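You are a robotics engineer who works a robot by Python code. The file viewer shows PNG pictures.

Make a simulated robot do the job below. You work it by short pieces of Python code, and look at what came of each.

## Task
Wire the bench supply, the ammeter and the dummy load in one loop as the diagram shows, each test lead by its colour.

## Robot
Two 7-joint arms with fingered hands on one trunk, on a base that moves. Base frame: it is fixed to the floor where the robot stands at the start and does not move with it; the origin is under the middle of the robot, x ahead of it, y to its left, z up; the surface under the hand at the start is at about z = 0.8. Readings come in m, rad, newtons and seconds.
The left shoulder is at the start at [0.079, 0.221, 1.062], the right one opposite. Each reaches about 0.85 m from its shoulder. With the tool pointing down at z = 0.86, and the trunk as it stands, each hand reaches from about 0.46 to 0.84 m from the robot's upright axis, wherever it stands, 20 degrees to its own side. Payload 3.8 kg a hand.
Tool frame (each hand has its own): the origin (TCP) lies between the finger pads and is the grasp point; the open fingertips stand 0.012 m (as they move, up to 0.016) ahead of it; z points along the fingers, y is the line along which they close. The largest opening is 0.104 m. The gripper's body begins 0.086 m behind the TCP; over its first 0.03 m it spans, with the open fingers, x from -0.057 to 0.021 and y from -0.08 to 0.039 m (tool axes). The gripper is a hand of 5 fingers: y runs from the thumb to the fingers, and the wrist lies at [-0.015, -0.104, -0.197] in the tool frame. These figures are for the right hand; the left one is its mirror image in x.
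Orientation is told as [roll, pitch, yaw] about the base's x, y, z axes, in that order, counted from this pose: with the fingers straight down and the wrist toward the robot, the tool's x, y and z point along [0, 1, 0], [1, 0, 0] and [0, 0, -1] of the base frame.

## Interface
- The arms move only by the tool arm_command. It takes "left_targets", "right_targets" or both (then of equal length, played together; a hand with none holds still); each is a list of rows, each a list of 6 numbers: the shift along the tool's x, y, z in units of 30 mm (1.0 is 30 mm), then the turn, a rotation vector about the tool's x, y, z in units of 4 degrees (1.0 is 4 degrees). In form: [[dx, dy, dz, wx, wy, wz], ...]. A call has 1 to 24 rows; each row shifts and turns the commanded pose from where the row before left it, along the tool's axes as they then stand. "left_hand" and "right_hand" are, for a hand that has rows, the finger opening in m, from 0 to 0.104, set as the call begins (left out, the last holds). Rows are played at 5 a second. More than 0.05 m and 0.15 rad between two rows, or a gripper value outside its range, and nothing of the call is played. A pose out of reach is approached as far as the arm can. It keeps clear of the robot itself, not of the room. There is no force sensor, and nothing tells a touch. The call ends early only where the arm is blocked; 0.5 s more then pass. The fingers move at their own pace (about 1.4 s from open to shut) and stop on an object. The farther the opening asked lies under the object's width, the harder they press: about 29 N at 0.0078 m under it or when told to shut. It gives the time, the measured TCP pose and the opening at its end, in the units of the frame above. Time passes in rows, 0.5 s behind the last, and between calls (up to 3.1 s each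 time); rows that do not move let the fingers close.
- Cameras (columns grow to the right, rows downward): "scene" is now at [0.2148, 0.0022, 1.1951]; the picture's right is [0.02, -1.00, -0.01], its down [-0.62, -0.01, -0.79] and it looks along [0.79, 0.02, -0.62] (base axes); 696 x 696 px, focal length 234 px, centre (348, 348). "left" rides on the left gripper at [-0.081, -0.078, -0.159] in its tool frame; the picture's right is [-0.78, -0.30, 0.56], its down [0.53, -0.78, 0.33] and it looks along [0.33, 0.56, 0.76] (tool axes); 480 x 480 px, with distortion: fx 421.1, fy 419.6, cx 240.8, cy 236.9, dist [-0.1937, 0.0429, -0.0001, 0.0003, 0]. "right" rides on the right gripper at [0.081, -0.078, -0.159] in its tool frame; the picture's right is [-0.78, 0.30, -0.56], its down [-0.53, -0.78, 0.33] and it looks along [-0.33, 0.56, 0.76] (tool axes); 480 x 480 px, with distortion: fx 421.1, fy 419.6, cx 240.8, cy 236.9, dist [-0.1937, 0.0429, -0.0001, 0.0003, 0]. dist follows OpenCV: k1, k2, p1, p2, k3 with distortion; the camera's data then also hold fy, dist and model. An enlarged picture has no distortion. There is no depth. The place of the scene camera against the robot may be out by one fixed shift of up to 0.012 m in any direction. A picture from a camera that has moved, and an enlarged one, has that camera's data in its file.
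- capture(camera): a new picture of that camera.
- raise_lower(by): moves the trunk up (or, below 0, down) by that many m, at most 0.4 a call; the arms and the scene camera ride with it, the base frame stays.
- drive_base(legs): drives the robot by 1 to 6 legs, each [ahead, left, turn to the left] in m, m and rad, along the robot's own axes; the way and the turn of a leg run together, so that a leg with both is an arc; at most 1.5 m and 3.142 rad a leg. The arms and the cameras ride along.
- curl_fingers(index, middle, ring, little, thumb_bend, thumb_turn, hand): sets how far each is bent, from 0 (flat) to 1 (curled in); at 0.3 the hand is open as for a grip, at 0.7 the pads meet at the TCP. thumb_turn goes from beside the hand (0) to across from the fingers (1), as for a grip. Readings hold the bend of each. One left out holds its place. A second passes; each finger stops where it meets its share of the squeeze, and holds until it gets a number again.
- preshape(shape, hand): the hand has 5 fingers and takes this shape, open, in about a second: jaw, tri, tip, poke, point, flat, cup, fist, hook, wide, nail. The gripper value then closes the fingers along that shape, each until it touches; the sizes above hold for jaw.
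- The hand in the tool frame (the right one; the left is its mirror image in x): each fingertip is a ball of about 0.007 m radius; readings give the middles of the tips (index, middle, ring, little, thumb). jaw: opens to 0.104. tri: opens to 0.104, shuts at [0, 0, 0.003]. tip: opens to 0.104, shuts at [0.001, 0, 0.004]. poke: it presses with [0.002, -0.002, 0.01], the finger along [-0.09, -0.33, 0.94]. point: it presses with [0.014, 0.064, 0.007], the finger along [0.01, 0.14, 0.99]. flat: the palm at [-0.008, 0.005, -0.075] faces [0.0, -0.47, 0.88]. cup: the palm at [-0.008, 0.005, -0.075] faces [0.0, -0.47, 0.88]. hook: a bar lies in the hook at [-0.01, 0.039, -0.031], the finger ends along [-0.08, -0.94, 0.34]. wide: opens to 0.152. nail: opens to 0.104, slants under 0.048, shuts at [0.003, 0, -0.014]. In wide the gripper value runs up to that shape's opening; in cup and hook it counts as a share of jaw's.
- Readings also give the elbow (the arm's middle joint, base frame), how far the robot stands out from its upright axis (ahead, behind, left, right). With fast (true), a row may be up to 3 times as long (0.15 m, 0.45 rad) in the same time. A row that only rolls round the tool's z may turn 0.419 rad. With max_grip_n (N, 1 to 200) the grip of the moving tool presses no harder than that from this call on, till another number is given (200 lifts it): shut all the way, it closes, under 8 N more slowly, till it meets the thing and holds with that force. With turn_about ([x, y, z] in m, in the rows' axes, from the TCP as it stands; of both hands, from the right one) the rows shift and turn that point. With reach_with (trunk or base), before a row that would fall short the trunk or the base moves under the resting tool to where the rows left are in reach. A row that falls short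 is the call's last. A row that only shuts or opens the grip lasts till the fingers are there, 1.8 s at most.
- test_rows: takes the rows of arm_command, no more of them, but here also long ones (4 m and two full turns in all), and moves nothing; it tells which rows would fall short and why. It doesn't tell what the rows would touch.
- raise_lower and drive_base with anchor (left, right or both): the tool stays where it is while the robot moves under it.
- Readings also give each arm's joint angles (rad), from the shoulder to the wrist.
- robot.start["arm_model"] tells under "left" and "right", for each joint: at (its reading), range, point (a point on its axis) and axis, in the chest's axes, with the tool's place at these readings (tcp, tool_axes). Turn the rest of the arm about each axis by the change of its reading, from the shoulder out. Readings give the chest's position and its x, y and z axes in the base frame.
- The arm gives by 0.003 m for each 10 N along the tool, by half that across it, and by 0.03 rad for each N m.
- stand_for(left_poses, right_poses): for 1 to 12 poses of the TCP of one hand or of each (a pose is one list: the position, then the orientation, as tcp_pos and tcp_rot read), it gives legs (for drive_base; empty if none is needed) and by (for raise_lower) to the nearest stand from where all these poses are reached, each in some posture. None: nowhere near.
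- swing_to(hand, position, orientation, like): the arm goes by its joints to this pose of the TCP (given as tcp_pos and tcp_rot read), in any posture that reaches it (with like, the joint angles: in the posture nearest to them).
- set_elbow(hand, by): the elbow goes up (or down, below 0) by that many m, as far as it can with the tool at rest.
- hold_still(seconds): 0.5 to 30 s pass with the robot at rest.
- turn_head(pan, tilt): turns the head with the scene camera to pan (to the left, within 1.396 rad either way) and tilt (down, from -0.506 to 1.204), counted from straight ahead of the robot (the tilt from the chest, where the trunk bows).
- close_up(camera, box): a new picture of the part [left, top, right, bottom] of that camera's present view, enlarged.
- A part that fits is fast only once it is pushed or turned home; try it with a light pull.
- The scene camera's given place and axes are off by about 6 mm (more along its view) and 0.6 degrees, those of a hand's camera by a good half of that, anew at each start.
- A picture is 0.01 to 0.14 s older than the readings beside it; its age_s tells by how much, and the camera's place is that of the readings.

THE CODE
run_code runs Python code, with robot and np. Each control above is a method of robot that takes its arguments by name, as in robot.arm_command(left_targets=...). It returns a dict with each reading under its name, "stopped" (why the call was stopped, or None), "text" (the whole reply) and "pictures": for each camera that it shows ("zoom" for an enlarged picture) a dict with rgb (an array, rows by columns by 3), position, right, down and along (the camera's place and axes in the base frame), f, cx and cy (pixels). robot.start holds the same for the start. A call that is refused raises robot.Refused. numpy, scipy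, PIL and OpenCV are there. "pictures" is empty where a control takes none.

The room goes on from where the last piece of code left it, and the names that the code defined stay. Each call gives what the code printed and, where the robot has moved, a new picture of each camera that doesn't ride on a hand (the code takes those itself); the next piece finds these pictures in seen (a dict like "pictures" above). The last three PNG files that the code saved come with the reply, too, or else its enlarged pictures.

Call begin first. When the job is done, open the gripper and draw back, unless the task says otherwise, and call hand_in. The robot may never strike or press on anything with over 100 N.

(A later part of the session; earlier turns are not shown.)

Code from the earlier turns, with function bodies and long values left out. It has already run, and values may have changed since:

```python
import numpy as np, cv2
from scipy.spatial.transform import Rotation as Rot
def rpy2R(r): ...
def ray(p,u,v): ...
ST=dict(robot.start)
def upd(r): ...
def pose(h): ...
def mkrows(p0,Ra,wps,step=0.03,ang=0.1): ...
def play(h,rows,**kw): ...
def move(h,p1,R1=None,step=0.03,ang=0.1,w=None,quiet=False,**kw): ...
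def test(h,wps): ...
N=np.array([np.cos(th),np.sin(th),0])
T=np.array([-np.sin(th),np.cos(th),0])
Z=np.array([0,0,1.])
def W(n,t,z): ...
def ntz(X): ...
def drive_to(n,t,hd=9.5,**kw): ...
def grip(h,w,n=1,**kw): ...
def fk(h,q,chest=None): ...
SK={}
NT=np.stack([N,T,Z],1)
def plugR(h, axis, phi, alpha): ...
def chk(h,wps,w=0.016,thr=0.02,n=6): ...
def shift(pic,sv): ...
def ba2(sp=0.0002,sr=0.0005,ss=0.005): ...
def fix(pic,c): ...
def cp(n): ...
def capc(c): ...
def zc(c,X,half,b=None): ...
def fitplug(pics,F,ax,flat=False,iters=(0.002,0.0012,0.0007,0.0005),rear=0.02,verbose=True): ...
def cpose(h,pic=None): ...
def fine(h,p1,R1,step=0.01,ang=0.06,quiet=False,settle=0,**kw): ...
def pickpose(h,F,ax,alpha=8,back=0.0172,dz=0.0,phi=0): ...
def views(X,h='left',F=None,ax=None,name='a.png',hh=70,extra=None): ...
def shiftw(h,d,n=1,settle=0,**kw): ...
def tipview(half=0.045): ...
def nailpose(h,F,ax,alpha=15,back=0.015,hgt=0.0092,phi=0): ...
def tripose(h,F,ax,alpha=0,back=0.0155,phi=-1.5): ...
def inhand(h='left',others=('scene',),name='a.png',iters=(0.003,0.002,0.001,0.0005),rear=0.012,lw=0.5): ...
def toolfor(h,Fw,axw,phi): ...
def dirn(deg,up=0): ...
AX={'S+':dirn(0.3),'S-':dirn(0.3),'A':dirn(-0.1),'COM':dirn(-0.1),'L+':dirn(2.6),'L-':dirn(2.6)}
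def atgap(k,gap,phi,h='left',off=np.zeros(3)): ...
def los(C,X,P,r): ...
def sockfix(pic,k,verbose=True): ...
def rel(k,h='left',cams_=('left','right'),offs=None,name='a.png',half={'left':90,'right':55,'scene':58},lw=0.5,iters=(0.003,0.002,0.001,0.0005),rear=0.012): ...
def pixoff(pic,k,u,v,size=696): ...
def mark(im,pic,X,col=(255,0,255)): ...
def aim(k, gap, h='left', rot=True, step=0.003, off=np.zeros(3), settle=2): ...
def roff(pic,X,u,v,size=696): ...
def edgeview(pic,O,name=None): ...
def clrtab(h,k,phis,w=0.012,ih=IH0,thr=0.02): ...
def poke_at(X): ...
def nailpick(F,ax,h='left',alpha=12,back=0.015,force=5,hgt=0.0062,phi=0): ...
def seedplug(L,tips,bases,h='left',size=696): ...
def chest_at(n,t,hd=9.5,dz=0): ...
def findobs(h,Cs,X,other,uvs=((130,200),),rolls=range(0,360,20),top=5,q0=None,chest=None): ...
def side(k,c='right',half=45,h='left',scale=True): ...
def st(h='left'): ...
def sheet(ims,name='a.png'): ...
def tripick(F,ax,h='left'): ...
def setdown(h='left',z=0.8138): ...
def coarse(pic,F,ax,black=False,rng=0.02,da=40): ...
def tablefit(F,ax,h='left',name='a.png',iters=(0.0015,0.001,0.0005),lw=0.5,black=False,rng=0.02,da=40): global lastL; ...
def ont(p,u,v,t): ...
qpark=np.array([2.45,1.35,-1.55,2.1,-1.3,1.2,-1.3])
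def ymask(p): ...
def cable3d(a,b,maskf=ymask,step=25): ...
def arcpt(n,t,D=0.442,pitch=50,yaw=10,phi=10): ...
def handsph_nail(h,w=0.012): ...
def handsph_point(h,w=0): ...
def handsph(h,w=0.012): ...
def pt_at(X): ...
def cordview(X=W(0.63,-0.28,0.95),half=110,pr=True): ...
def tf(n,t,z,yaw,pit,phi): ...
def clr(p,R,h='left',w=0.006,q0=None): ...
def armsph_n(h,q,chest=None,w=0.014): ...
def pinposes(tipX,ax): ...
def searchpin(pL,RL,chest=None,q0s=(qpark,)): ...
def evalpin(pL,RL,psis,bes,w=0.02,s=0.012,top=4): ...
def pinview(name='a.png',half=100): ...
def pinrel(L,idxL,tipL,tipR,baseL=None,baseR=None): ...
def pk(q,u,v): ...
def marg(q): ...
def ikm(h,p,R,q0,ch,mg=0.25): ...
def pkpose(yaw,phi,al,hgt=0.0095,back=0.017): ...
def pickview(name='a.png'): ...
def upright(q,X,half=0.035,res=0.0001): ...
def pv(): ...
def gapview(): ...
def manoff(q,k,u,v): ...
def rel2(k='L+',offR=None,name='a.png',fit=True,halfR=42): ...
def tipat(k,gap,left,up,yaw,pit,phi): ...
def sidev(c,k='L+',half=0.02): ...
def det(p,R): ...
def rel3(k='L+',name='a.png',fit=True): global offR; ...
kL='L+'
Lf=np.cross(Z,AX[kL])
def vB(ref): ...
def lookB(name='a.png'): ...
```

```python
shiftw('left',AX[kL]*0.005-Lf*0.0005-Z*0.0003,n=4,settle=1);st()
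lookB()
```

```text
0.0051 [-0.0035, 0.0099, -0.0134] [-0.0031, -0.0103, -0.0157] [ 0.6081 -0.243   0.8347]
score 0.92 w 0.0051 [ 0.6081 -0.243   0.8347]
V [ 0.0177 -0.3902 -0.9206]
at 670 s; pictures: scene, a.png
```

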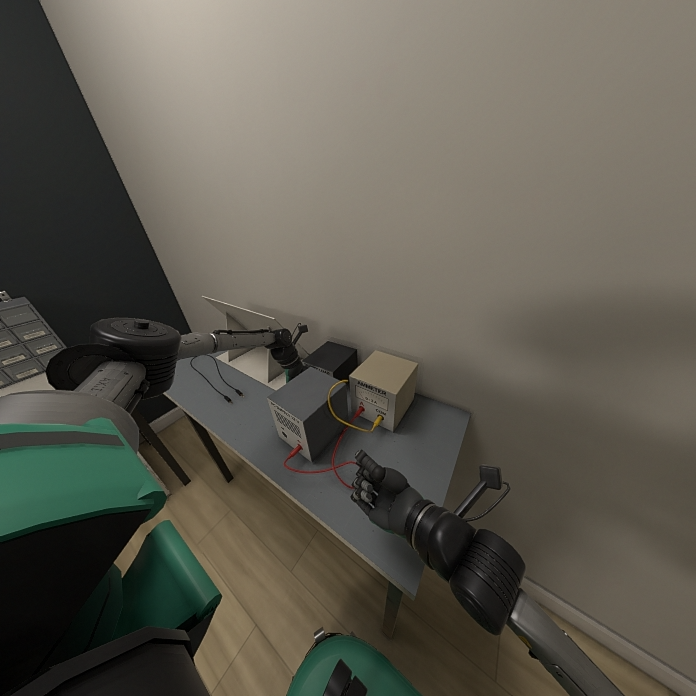

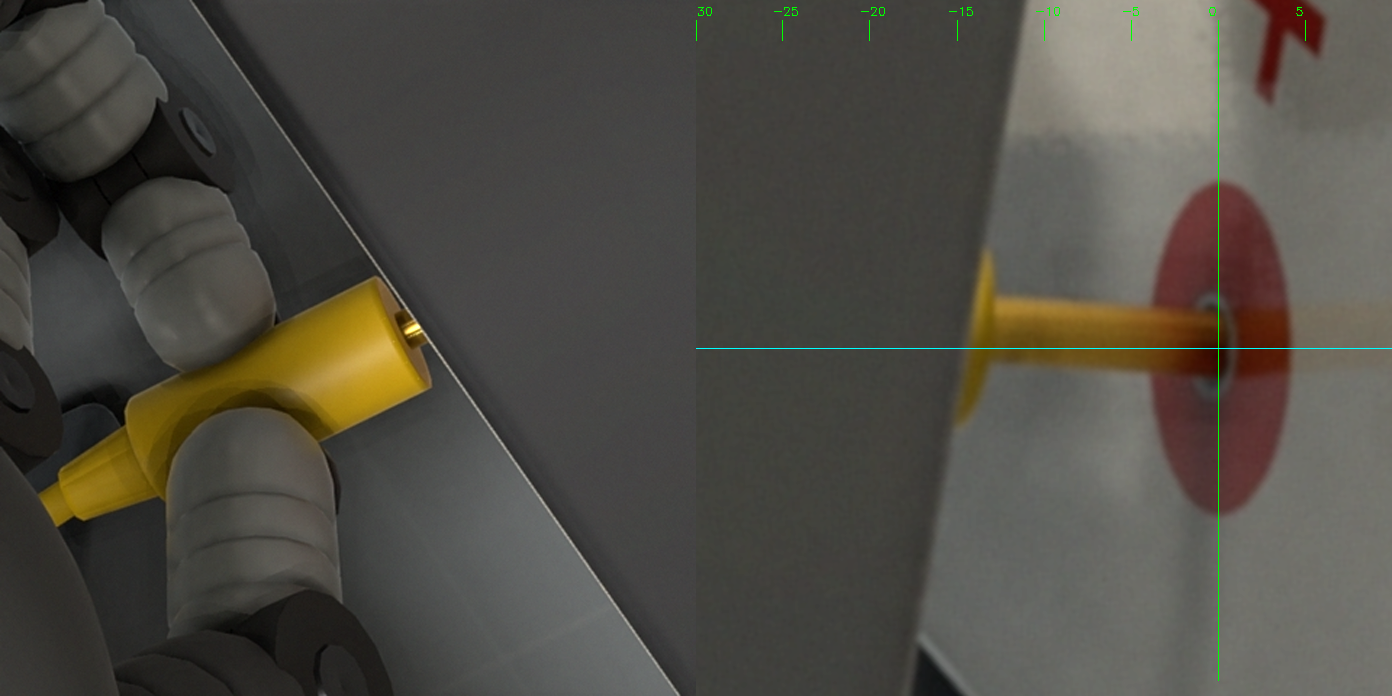

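```python
p,R=cpose('left');a=zc('left',p+R@np.array([-0.015,0,-0.01]),75);k=a['rgb'].shape[0]/696
def pl(q,u1,v1,u2,v2):
    k=q['rgb'].shape[0]/696;d1=ray(q,u1*k,v1*k)[1];d2=ray(q,u2*k,v2*k)[1];n=np.cross(d1,d2);return n/np.linalg.norm(n)
n1=pl(a,68,494,404,331)
VB=-0.39*T-0.9206*Z;VB-=AX[kL]*(VB@AX[kL]);VB/=np.linalg.norm(VB)
n2=VB-AX[kL]*np.tan(np.radians(3.3))
d=np.cross(n1,n2);d/=np.linalg.norm(d);d*=np.sign(d@N)
print('plug dir (left,up) deg',np.degrees(d@Lf),np.degrees(d@Z),'in hand',R.T@d)
def straighten(frac_rot,frac_all,adv,d,n=5):
    p,R=cpose('left');v=np.cross(d,AX[kL]);M=SK[kL]
    C=p+R@np.array([-0.0035,0,-0.010]);Lc=(M-C)@AX[kL]
    dC=AX[kL]*adv+np.cross(v*frac_all,-AX[kL]*Lc)+(d-AX[kL]*(d@AX[kL]))*adv*(1-frac_all)
    dR=Rot.from_rotvec(v*frac_rot).as_matrix();p1=C+dC+dR@(p-C);R1=dR@R
    print('Lc',Lc,'dC',ntz(dC)*1e3,det(p1,R1)[0][:2])
    rows=mkrows(p,R,[(p1,R1)],max(np.linalg.norm(p1-p)/n,1e-4)*1.001,0.03)
    return rows
rows=straighten(0.3,0.55,0.004,d)
play('left',rows+[[0.]*6]);st();lookB()
```

```text
plug dir (left,up) deg -5.355755921499709 -1.3041163505948326 in hand [-0.9725  0.008   0.2329]
Lc 0.03339220237502286 dC [ 4.0814 -1.7016 -0.459 ] [('ring', np.float64(6.6), [0.58, -0.219, 0.855]), ('little', np.float64(10.0), [0.566, -0.216, 0.857])]
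0.0046 [-0.0035, 0.0099, -0.0134] [-0.0031, -0.0103, -0.0157] [ 0.6124 -0.2442  0.8344]
score 0.92 w 0.0046 [ 0.6124 -0.2442  0.8344]
V [ 0.0177 -0.3904 -0.9205]
at 672 s; pictures: scene, a.png
```

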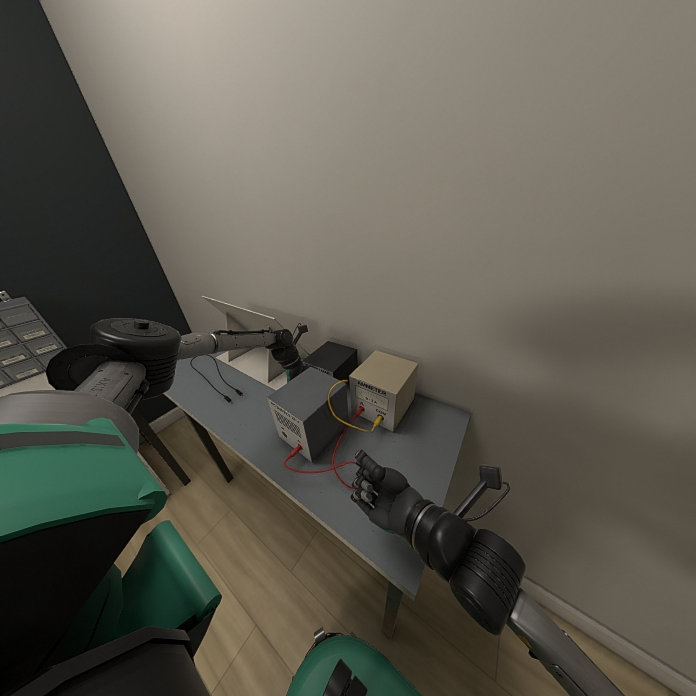

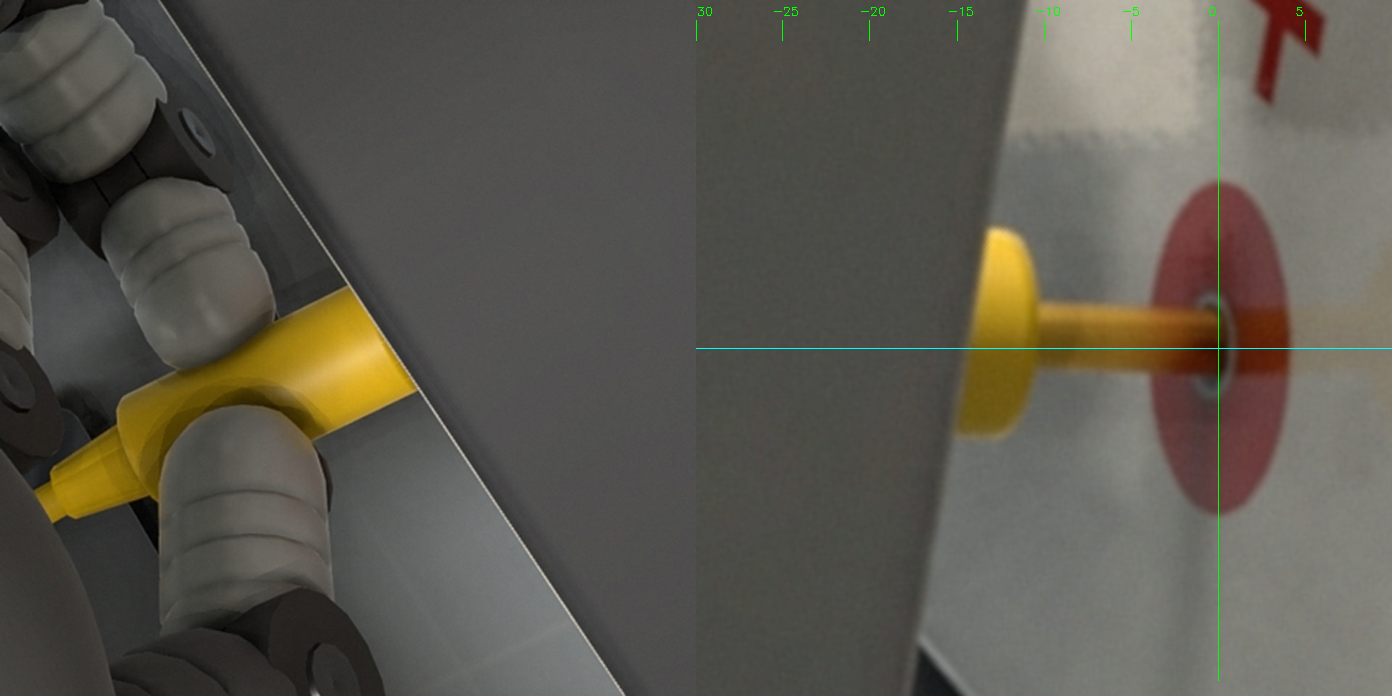

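```python
d2=AX[kL]+(d-AX[kL])*0.5;d2/=np.linalg.norm(d2)
rows=straighten(0.7,1.0,0.004,d2)
play('left',rows+[[0.]*6]);st();lookB()
```

```text
Lc 0.02936932986465322 dC [ 4.0582 -1.1914 -0.3346] [('ring', np.float64(5.0), [0.583, -0.221, 0.854]), ('little', np.float64(7.8), [0.569, -0.218, 0.857])]
0.0046 [-0.0035, 0.0099, -0.0134] [-0.0031, -0.0103, -0.0157] [ 0.6172 -0.2465  0.8336]
score 0.89 w 0.0046 [ 0.6172 -0.2465  0.8336]
V [ 0.0177 -0.3898 -0.9207]
at 673 s; pictures: scene, a.png
```

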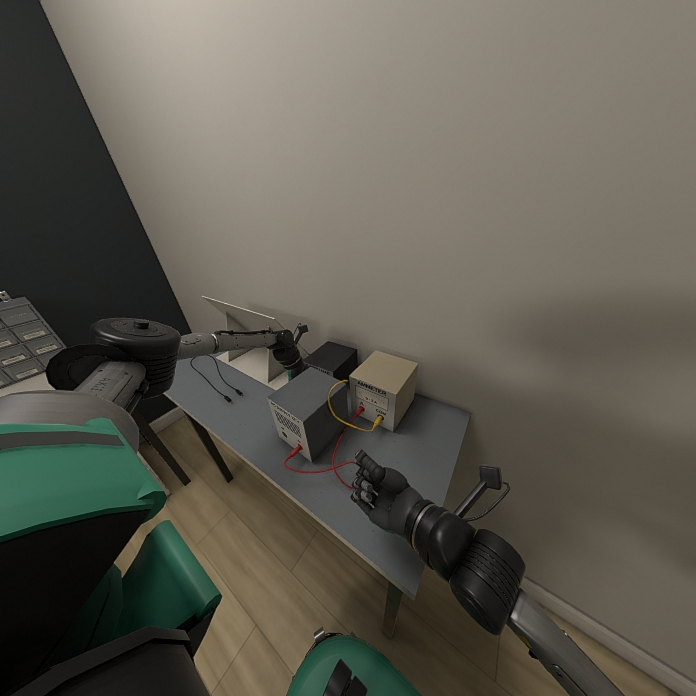

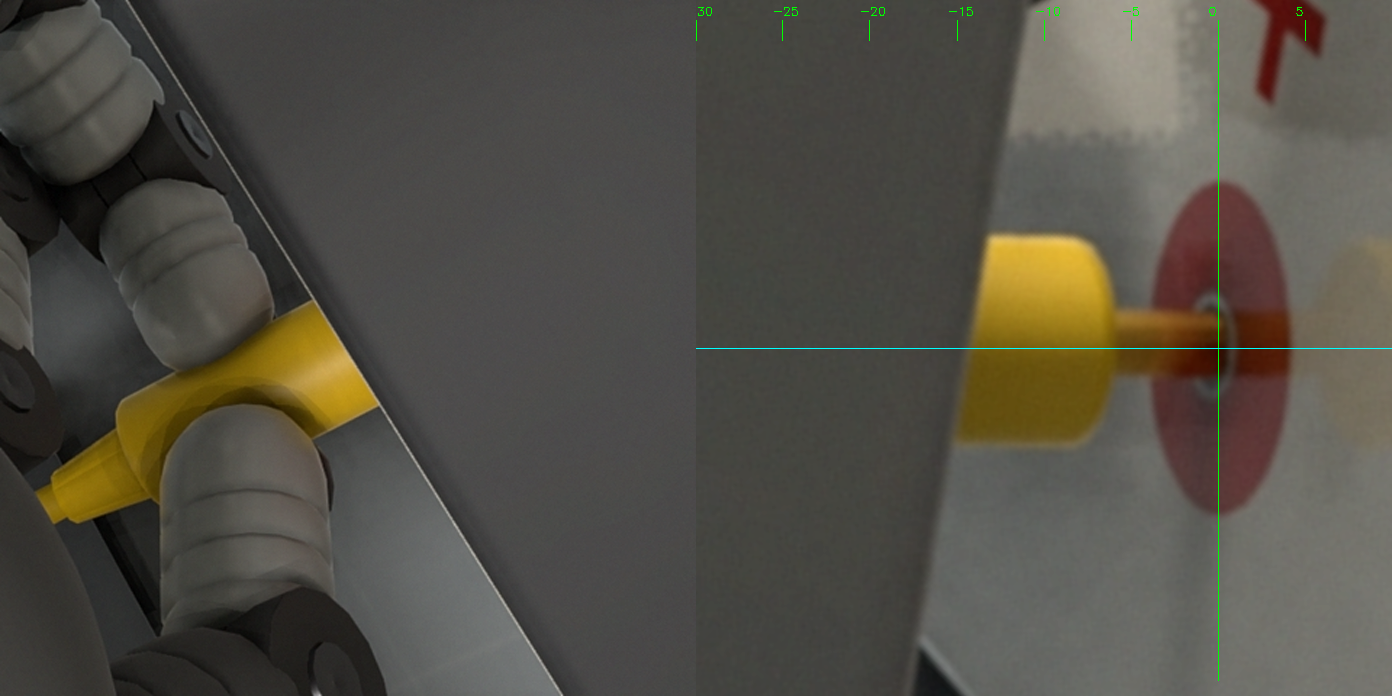

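```python
shiftw('left',AX[kL]*0.0045-Z*0.0003,n=4,settle=1);st();lookB()
```

```text
0.0046 [-0.0035, 0.0099, -0.0134] [-0.0031, -0.0103, -0.0157] [ 0.6207 -0.2451  0.8335]
score 0.89 w 0.0046 [ 0.6207 -0.2451  0.8335]
V [ 0.0177 -0.3901 -0.9206]
at 674 s; pictures: scene, a.png
```

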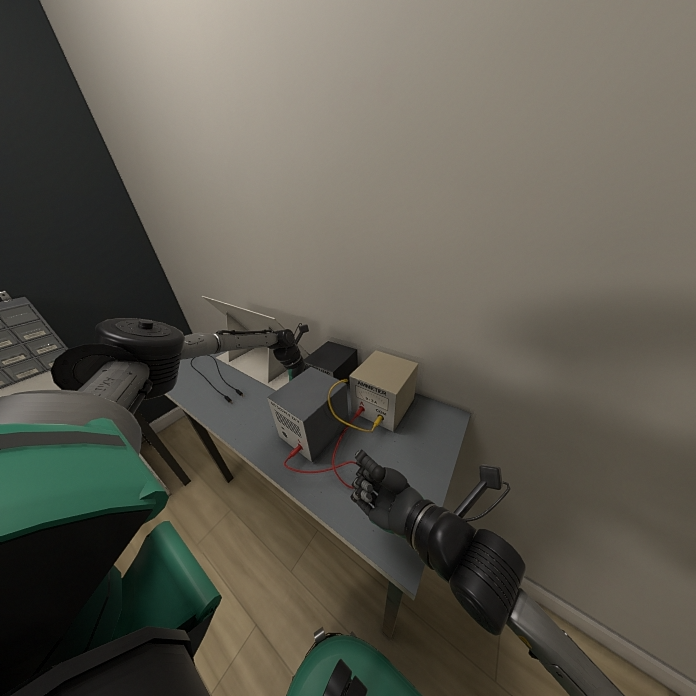

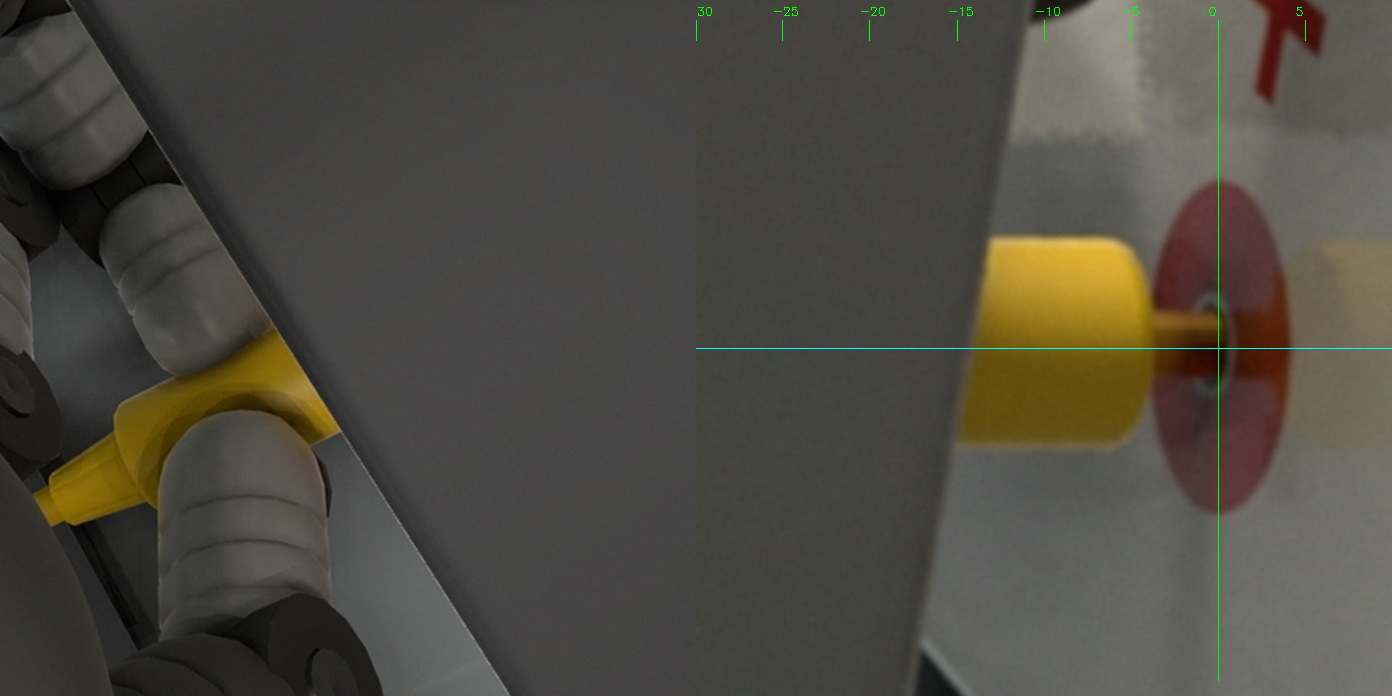

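```python
grip('left',0.0,n=2,max_grip_n=25);st()
zl=cpose('left')[1][:,2];zl=zl-AX[kL]*(zl@AX[kL]);zl/=np.linalg.norm(zl)
shiftw('left',AX[kL]*0.004+zl*0.0005,n=4,settle=1);st();lookB()
```

```text
0.0044 [-0.0032, 0.0083, -0.0124] [-0.0019, -0.0106, -0.0152] [ 0.6211 -0.2453  0.8336]
0.0041 [-0.0032, 0.0083, -0.0124] [-0.0019, -0.0106, -0.0152] [ 0.6239 -0.2454  0.8326]
score 0.78 w 0.0041 [ 0.6239 -0.2454  0.8326]
V [ 0.0178 -0.3919 -0.9198]
at 676 s; pictures: scene, a.png
```

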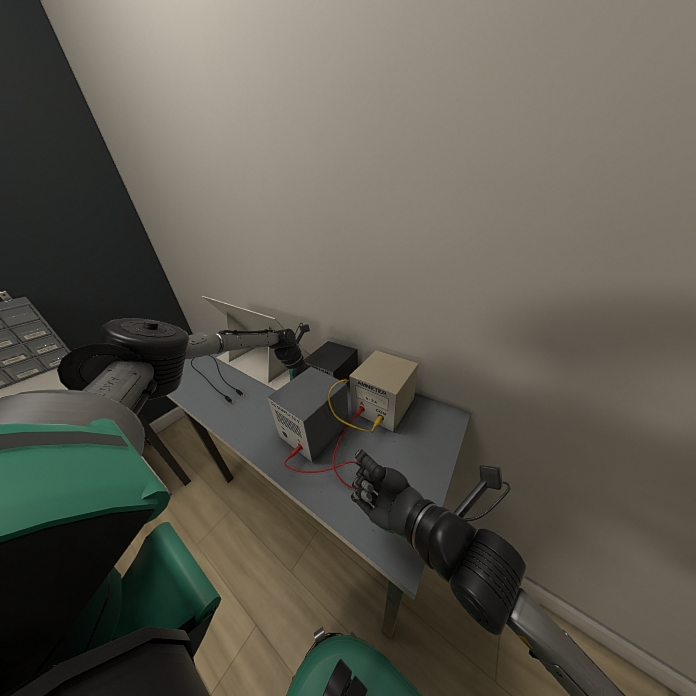

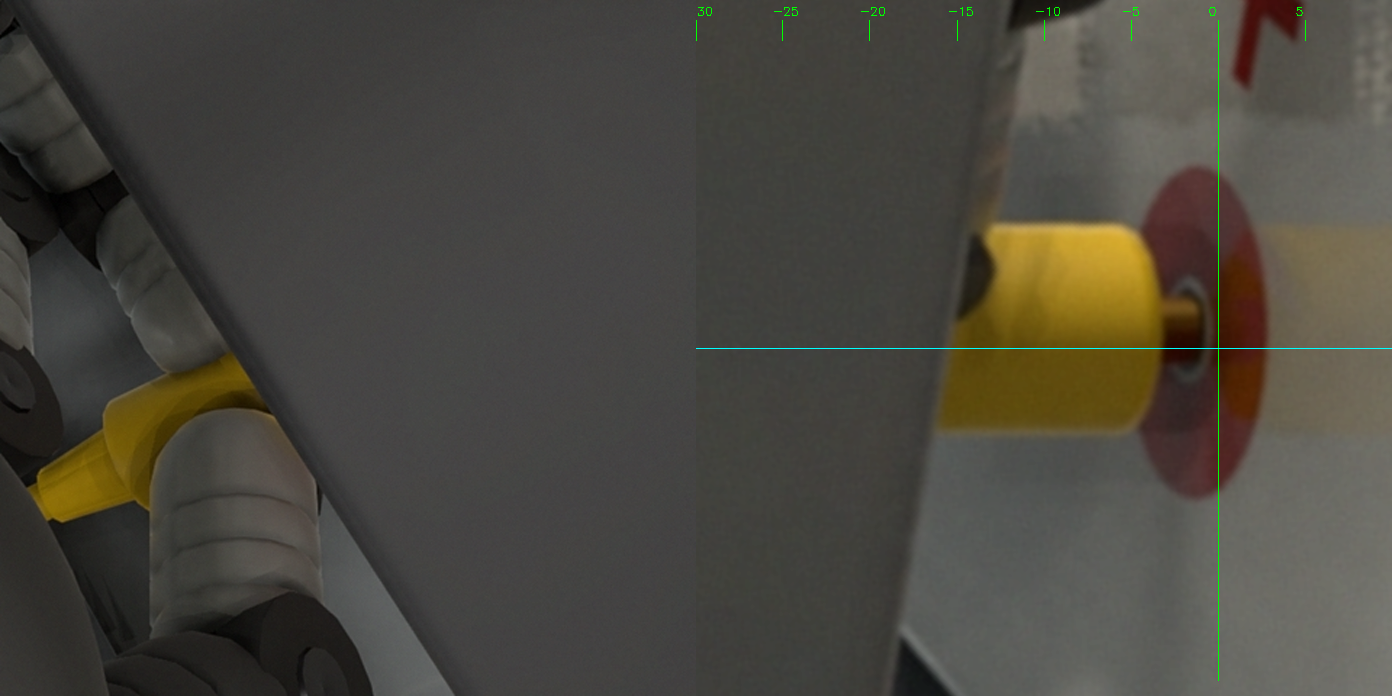

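```python
def lookB(name='a.png'):
    q=zc('right',SK[kL]-AX[kL]*0.01,40);off,sc,_=sockfix(q,kL,False)
    if sc>0.6:q['position']=q['position']+off
    p,R=cpose('left');a=zc('left',p+R@np.array([-0.005,0,-0.01]),75)
    print('score',round(float(sc),2),'w',ST['left_width'],ntz(p))
    sheet([np.clip(cv2.resize(a['rgb'],(696,696),interpolation=cv2.INTER_CUBIC)*1.5,0,255).astype(np.uint8),sidev(q,kL)],name)
shiftw('left',AX[kL]*0.004,n=4,settle=1);st();lookB()
```

```text
0.004 [-0.0032, 0.0083, -0.0124] [-0.0019, -0.0106, -0.0152] [ 0.6265 -0.2454  0.8337]
score 0.5 w 0.004 [ 0.6265 -0.2454  0.8337]
V [ 0.0178 -0.3919 -0.9198]
at 677 s; pictures: scene, a.png
```

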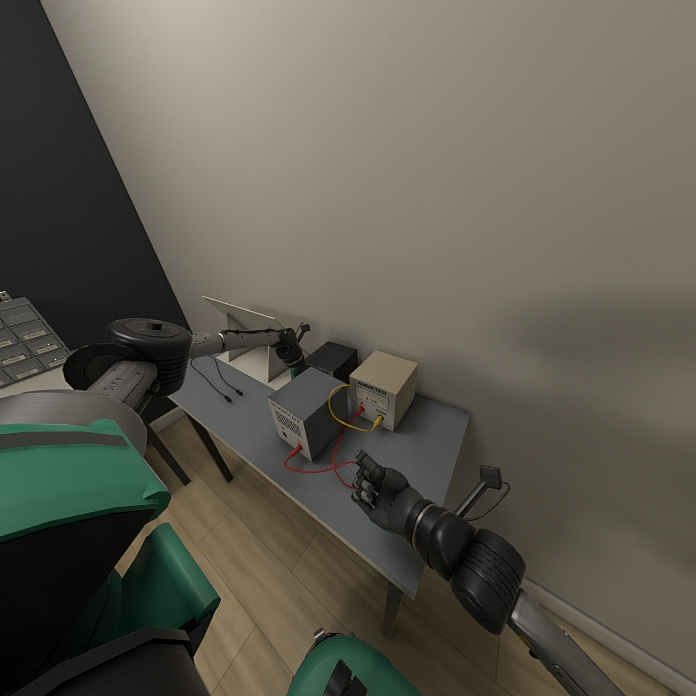

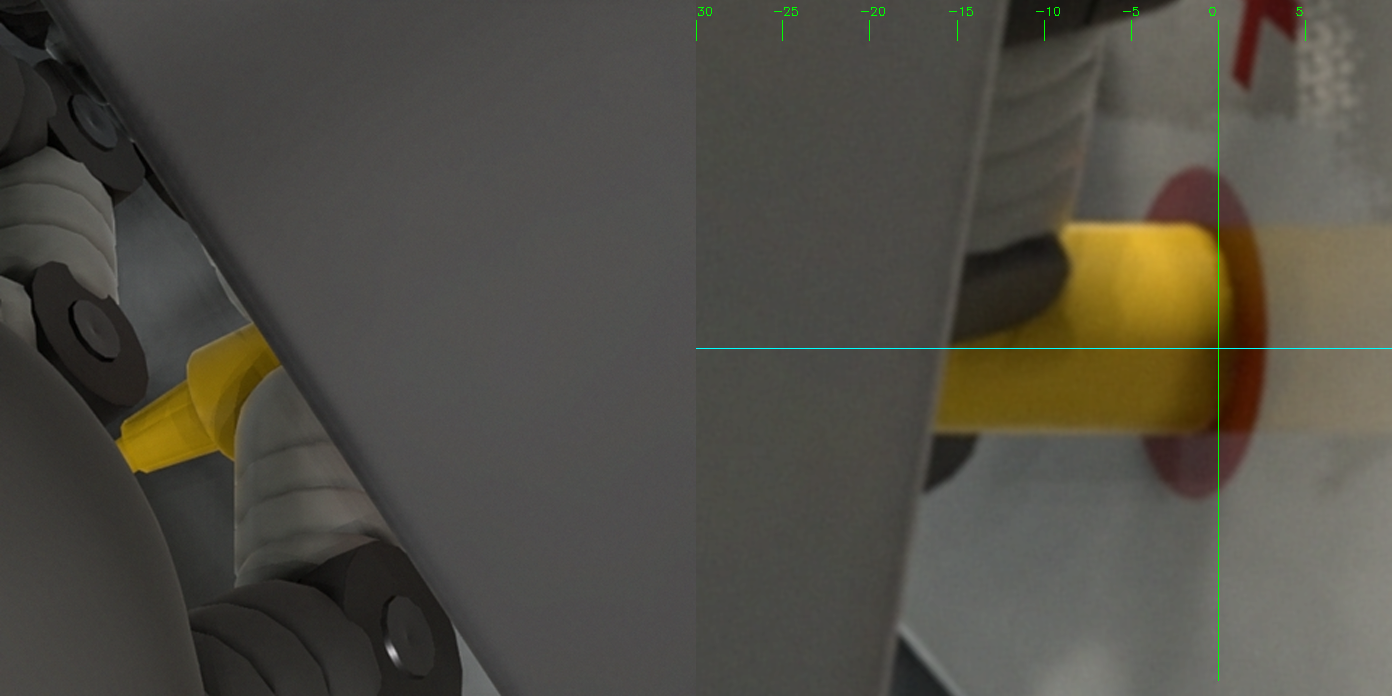

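```python
shiftw('left',AX[kL]*0.0015,n=2,settle=1);st();lookB('b.png')
shiftw('left',-AX[kL]*0.0035,n=2,settle=1);st()
grip('left',0.018,n=3);st();lookB()
p,R=cpose('left')
print(det(p,R))
for dd in ([0,0.012,0.002],[0,0.025,0.01],[-0.005,0.03,0.04]):
    chk('left',[(p+W(*dd),R)],w=0.018,thr=0.012)
print(ntz(-R[:,2]))
```

```text
0.004 [-0.0032, 0.0083, -0.0124] [-0.0019, -0.0106, -0.0152] [ 0.6267 -0.2453  0.8336]
score 0.5 w 0.004 [ 0.6267 -0.2453  0.8336]
V [ 0.0178 -0.392  -0.9198]
0.004 [-0.0032, 0.0083, -0.0124] [-0.0019, -0.0106, -0.0152] [ 0.6266 -0.2455  0.8337]
0.0195 [-0.0032, 0.0165, -0.0142] [-0.0034, -0.0167, -0.015] [ 0.6292 -0.2467  0.8339]
score 0.6 w 0.0195 [ 0.6292 -0.2467  0.8339]
V [ 0.0176 -0.3886 -0.9212]
([('little', np.float64(6.5), [0.581, -0.219, 0.857]), ('little', np.float64(8.7), [0.579, -0.216, 0.834]), ('ring', np.float64(10.0), [0.596, -0.222, 0.854])], (0.0198, 'wrist'), (0.0039, 'index'))
chk {'table': (0.0115, 'index'), 'supply': (0.0047, 'little'), 'load': (0.004, 'index')} q [ 1.51  1.09 -1.94  0.92  2.15 -1.03  1.38]
chk {'supply': (0.0069, 'little'), 'load': (0.004, 'index'), 'board': (0.0085, 'wrist')} q [ 1.52  1.09 -1.93  0.86  2.16 -1.06  1.34]
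chk {'supply': (0.0077, 'little'), 'load': (0.0051, 'index'), 'board': (0.0036, 'wrist')} q [ 1.6   1.15 -1.94  0.94  2.11 -1.11  1.38]
[-0.2336  0.7574  0.6098]
at 680 s; pictures: scene, b.png, a.png
```

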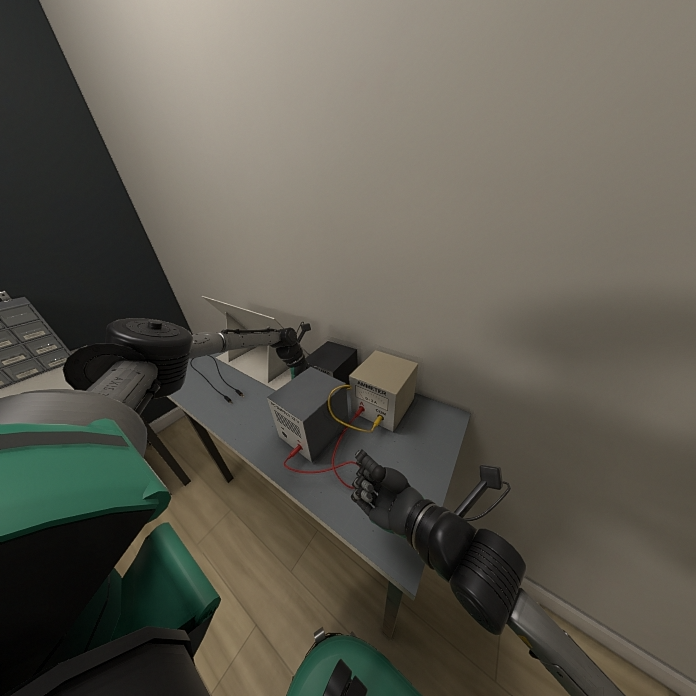

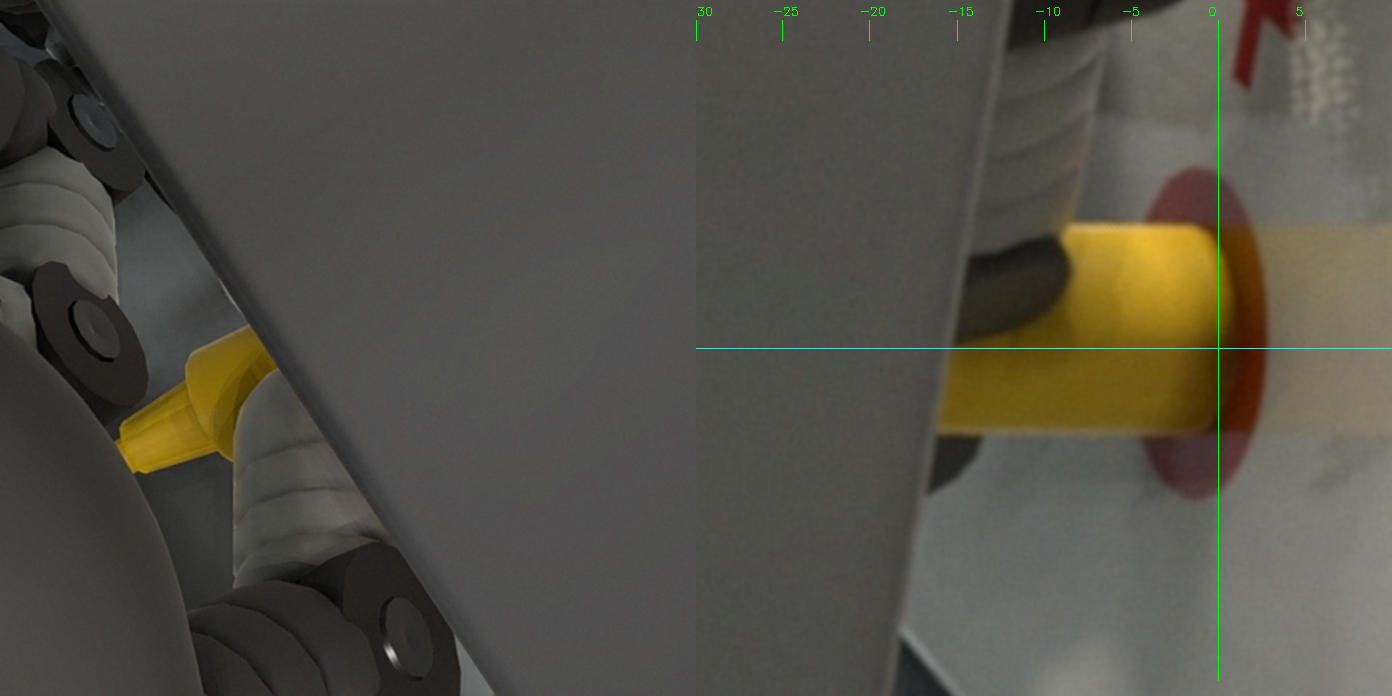

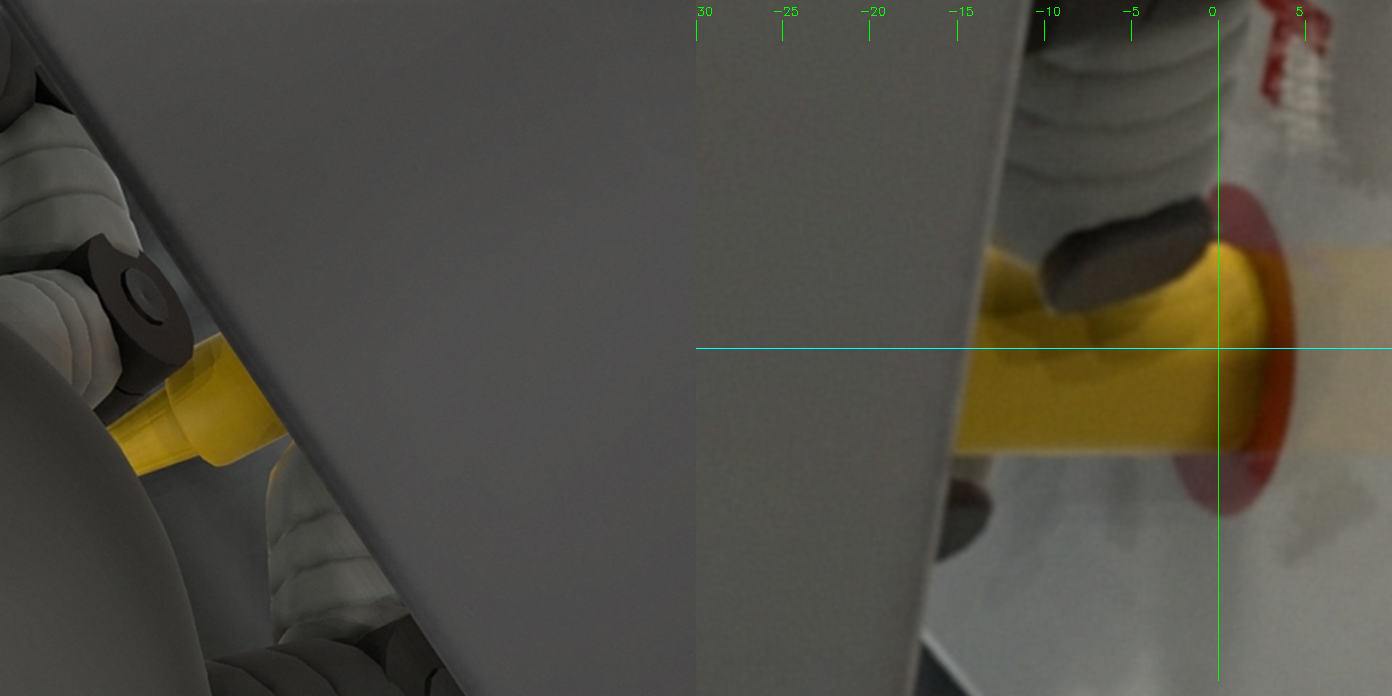

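```python
p,R=cpose('left')
def rollw(R,deg): return Rot.from_rotvec(N*np.radians(-deg)).as_matrix()@R
wps=[(p-R[:,2]*0.022,R),(p+W(-0.008,0.030,0.05),rollw(R,-10)),(p+W(-0.02,0.04,0.11),rollw(R,-20)),(p+W(-0.06,0.04,0.20),rollw(R,-30))]
for i in range(len(wps)):chk('left',wps[:i+1],w=0.02,thr=0.015)
```

```text
chk {'table': (0.0129, 'index'), 'supply': (0.0055, 'little'), 'load': (0.0051, 'index'), 'board': (0.0121, 'wrist')} q [ 1.54  1.13 -1.94  0.95  2.13 -1.05  1.39]
chk {'table': (0.0129, 'index'), 'supply': (0.0055, 'little'), 'load': (0.0051, 'index'), 'board': (0.0082, 'wrist')} q [ 1.72  1.22 -2.    1.16  1.83 -1.07  1.6 ]
chk {'table': (0.0129, 'index'), 'supply': (0.0055, 'little'), 'load': (0.0051, 'index'), 'board': (0.0082, 'wrist')} q [ 1.91  1.32 -2.01  1.37  1.54 -1.22  1.78]
chk {'table': (0.0129, 'index'), 'supply': (0.0055, 'little'), 'load': (0.0051, 'index'), 'board': (0.0082, 'wrist')} q [ 2.11  1.47 -1.92  1.65  1.31 -1.53  1.87]
at 680 s; pictures: none, as the robot has not moved
```

```python
wps=[(p-R[:,2]*0.02,rollw(R,-3)),(p+W(-0.008,0.030,0.05),rollw(R,-15)),(p+W(-0.02,0.04,0.11),rollw(R,-24)),(p+W(-0.06,0.04,0.20),rollw(R,-30))]
wv=chk('left',wps,w=0.02,thr=0.015)
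if min(v[0] for v in wv.values())>0.003:
    play('left',mkrows(p,R,wps[:1],0.005,0.03));play('left',mkrows(*wps[0],wps[1:],0.014,0.06))
    st()
    q=zc('right',SK[kL]-AX[kL]*0.01,40);off,sc,_=sockfix(q,kL,False)
    if sc>0.6:q['position']=q['position']+off
    sheet([sidev(q,kL),cv2.resize(capc('left')['rgb'],(696,696)),zc('scene',W(0.55,-0.36,0.88),70)['rgb'],cv2.resize(capc('right')['rgb'],(696,696))])
```

```text
chk {'table': (0.0132, 'index'), 'supply': (0.0051, 'little'), 'load': (0.005, 'index'), 'board': (0.0118, 'wrist')} q [ 2.12  1.47 -1.94  1.65  1.31 -1.53  1.87]
0.0195 [-0.0032, 0.0165, -0.0142] [-0.0034, -0.0167, -0.015] [ 0.5682 -0.2063  1.0319]
V [ 0.0177 -0.3887 -0.9212]
at 686 s; pictures: scene, a.png
```

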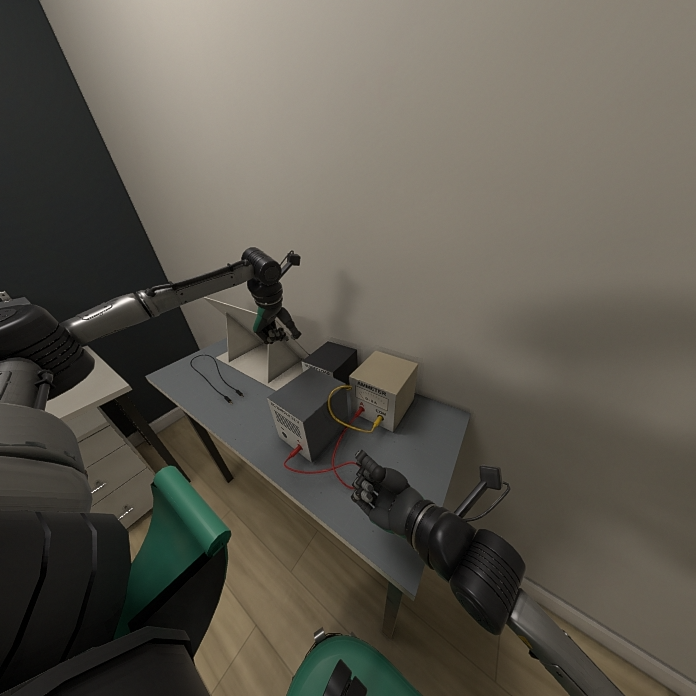

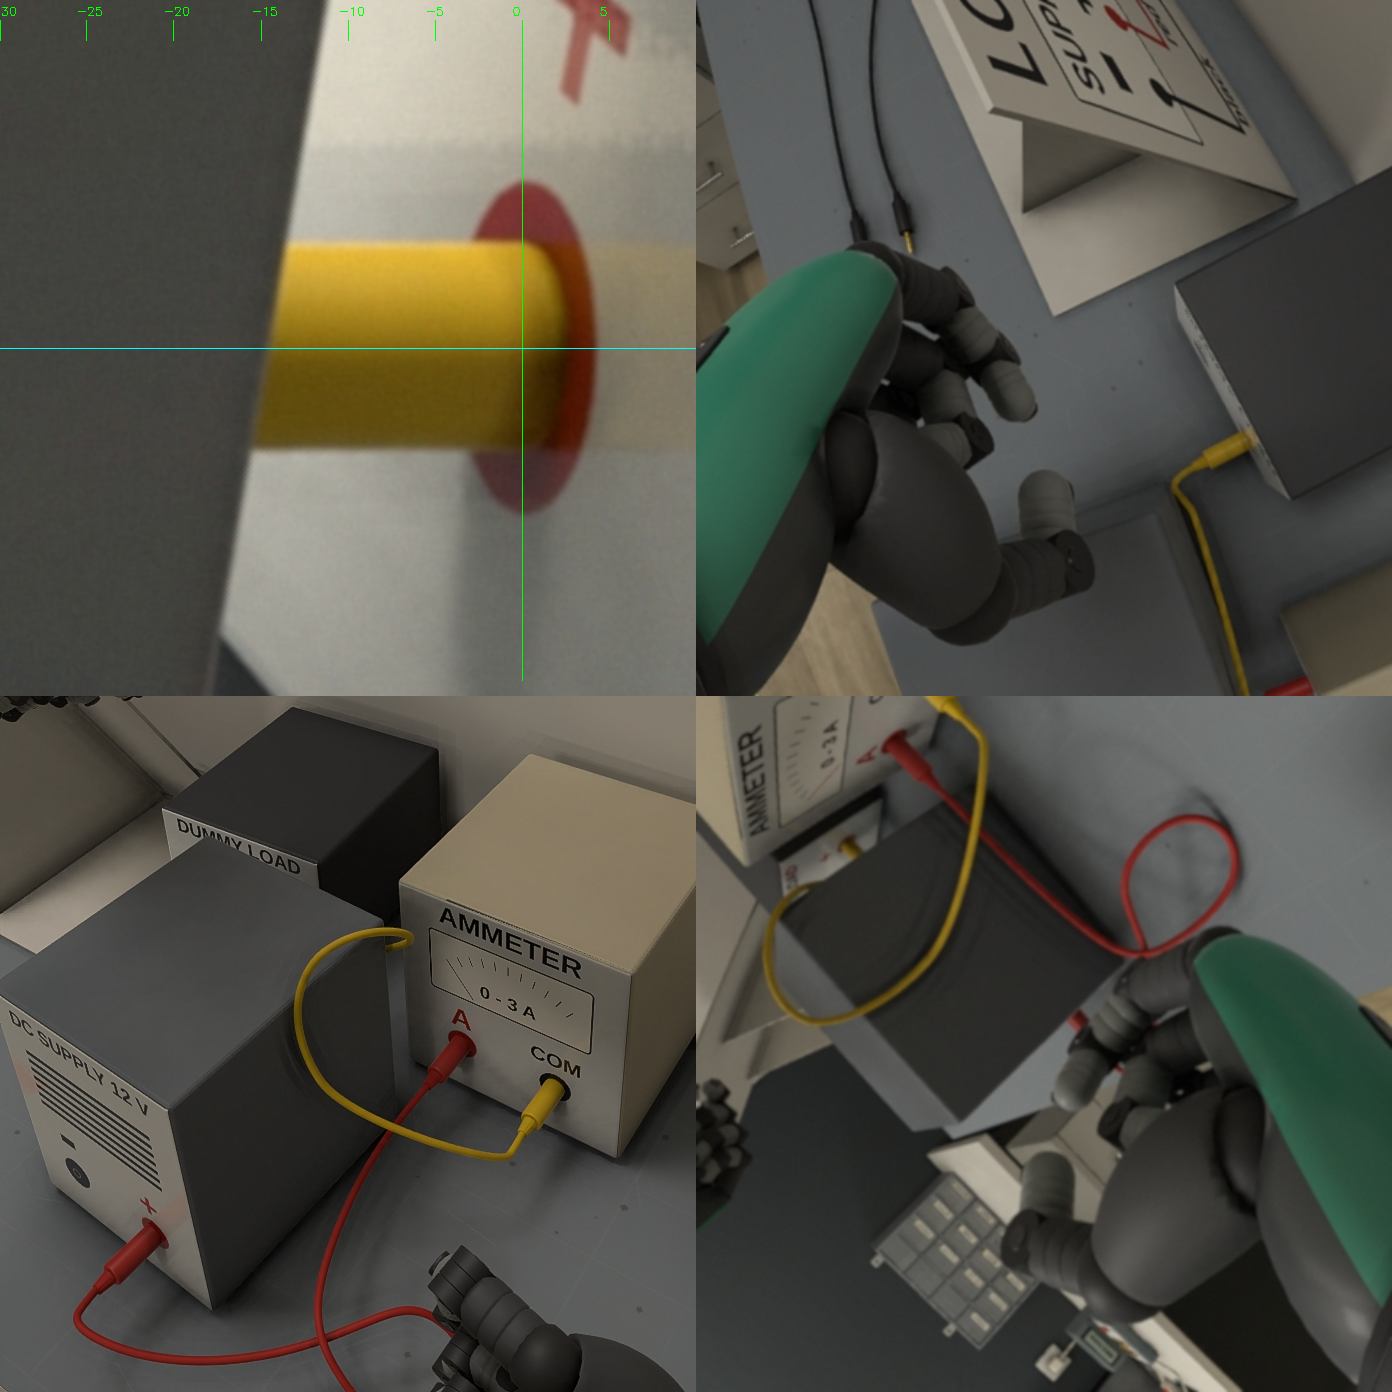

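```python
pR,RR=pose('right');pL,RL=pose('left')
t1=pR+Z*0.24-T*0.22;t2=pL+Z*0.15-T*0.1-N*0.03
if not chk('right',[(pR+Z*0.08-T*0.06,RR),(t1,RR)]):play('right',mkrows(pR,RR,[(pR+Z*0.08-T*0.06,RR),(t1,RR)],0.045))
if not chk('left',[(t2,RL)]):move('left',t2,RL,step=0.04)
drive_to(-0.09,-0.715,9.5);print(ST['stopped'])
upd(robot.raise_lower(by=-0.12));print(ST['stopped'],ntz(np.array(ST['chest position'])))
print(ntz(pose('left')[0]),ntz(pose('right')[0]),ST['stands out'])
upd(robot.turn_head(pan=0.3,tilt=0.45))
for h in('left','right'):print(h,ST[h+'_joint angles'],ntz(np.array(ST[h+'_elbow'])))
```

```text
chk {'ik': (np.float64(-0.0138), '')} q [ 0.83  1.15 -0.51  2.49 -1.31  0.78 -0.54]
chk {} q [ 2.3   1.34 -1.72  1.8   1.47 -1.95  2.07]
left at [ 0.5821 -0.2117  1.1817] err [ 0.0006  0.0019 -0.0014] rot err deg [-0.08  0.09  0.13] w 0.0195
base n,t,hd [-0.0882 -0.7106] 9.33921206063242
None
None [-0.0505 -0.7128  1.0792]
[ 0.3591 -0.305   1.0651] [ 0.2394 -0.4949  0.8502] [0.455, 0.358, 0.572, 0.349]
left [2.674, 1.433, -1.871, 1.927, 1.515, -2.014, 2.087] [ 0.0398 -0.2075  1.1153]
right [0.374, 0.279, -1.042, 2.15, -2.649, 0.744, -0.522] [ 0.0427 -0.9889  0.7857]
at 692 s; pictures: scene
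```

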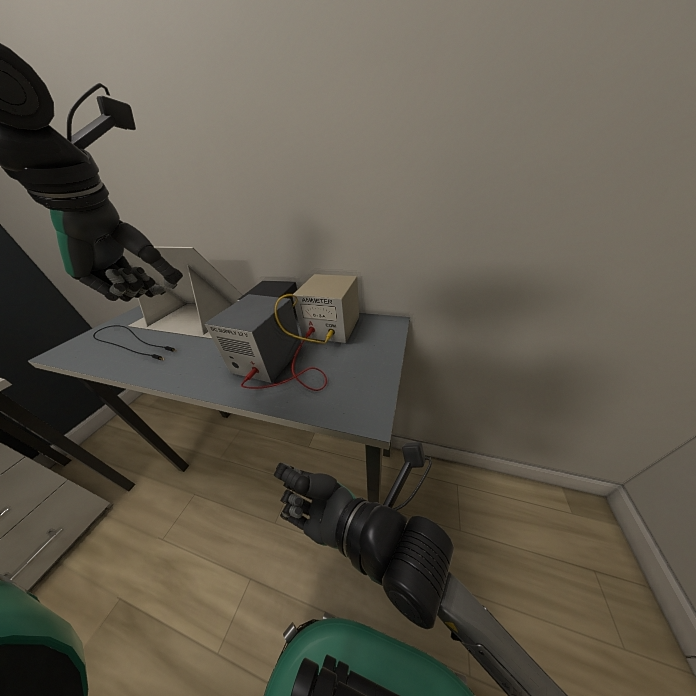

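```python
print(qpark)
pk_,Rk_,_=fk('right',qpark);print(ntz(pk_),(NT.T@Rk_).round(2))
pR,RR=pose('right')
qO=np.array([1.3,0.9,-1.2,2.0,-1.5,1.0,-1.0]);po_,Ro_,_=fk('right',qO);print(ntz(po_),(NT.T@Ro_).round(2))
chk('right',[(pR+Z*0.15-T*0.08+N*0.03,RR),(po_,Ro_)]);print(test('right',[(pR+Z*0.15-T*0.08+N*0.03,RR),(po_,Ro_)])[:200])
```

```text
[ 2.45  1.35 -1.55  2.1  -1.3   1.2  -1.3 ]
[ 0.3924 -0.8806  1.157 ] [[ 0.54  0.82  0.17]
 [ 0.35 -0.4   0.84]
 [ 0.76 -0.4  -0.51]]
[ 0.3779 -0.7025  0.8674] [[ 0.93  0.34 -0.18]
 [ 0.24 -0.15  0.96]
 [ 0.3  -0.93 -0.22]]
chk {} q [ 0.8   0.61 -0.6   2.   -1.81  1.41 -1.04]
every row is in reach
right fingertips at the last pose, as now bent (base frame): [[0.501, -0.645, 0.857], [0.494, -0.678, 0.878], [0.482, -0.691, 0.878], [0.474, -0.702, 0.877], [0.489, -0.643, 0.88
at 692 s; pictures: scene
```

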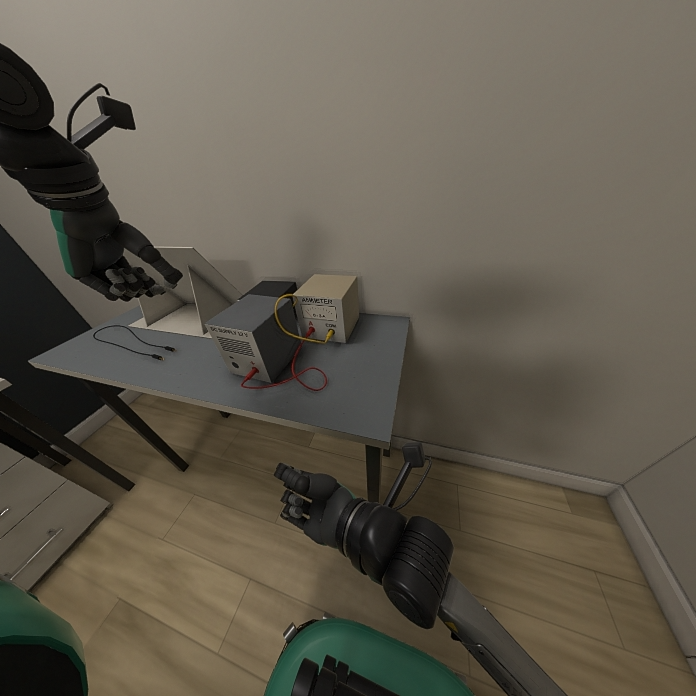

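```python
move('right',pR+Z*0.17-T*0.14+N*0.03,RR,step=0.04);print(ST['right_joint angles'])
def R2rpy(R):
    R0=np.array([[0,1,0],[1,0,0],[0,0,-1.]]);return [float(x) for x in Rot.from_matrix(R@R0.T).as_euler('xyz')]
print(np.abs(rpy2R(R2rpy(Rk_))-Rk_).max())
upd(robot.swing_to(hand='right',position=[float(x) for x in pk_],orientation=R2rpy(Rk_),like=[float(x) for x in qpark]))
print(ST['stopped'],ntz(pose('right')[0]),ST['right_joint angles'])
pL,RL=pose('left')
Rh=plugR('left',dirn(-90),0,5);ph=W(0.36,-0.49,1.0)
chk('left',[(W(0.36,-0.42,1.05),plugR('left',dirn(-45),10,8)),(ph,Rh)])
```

```text
right at [ 0.359  -0.5505  0.9787] err [-0.0108  0.0306 -0.0392] rot err deg [ 0.03  0.03 -0.1 ] w 0.0168
[0.536, 0.492, -0.705, 2.512, -2.265, 1.035, -0.401]
5.425402113468092e-05
None [ 0.3924 -0.8817  1.1582] [2.334, 1.349, -1.435, 2.103, -1.321, 1.213, -1.297]
chk {} q [ 2.57  1.4  -1.92  2.35  1.46 -1.34  1.01]
at 698 s; pictures: scene
```

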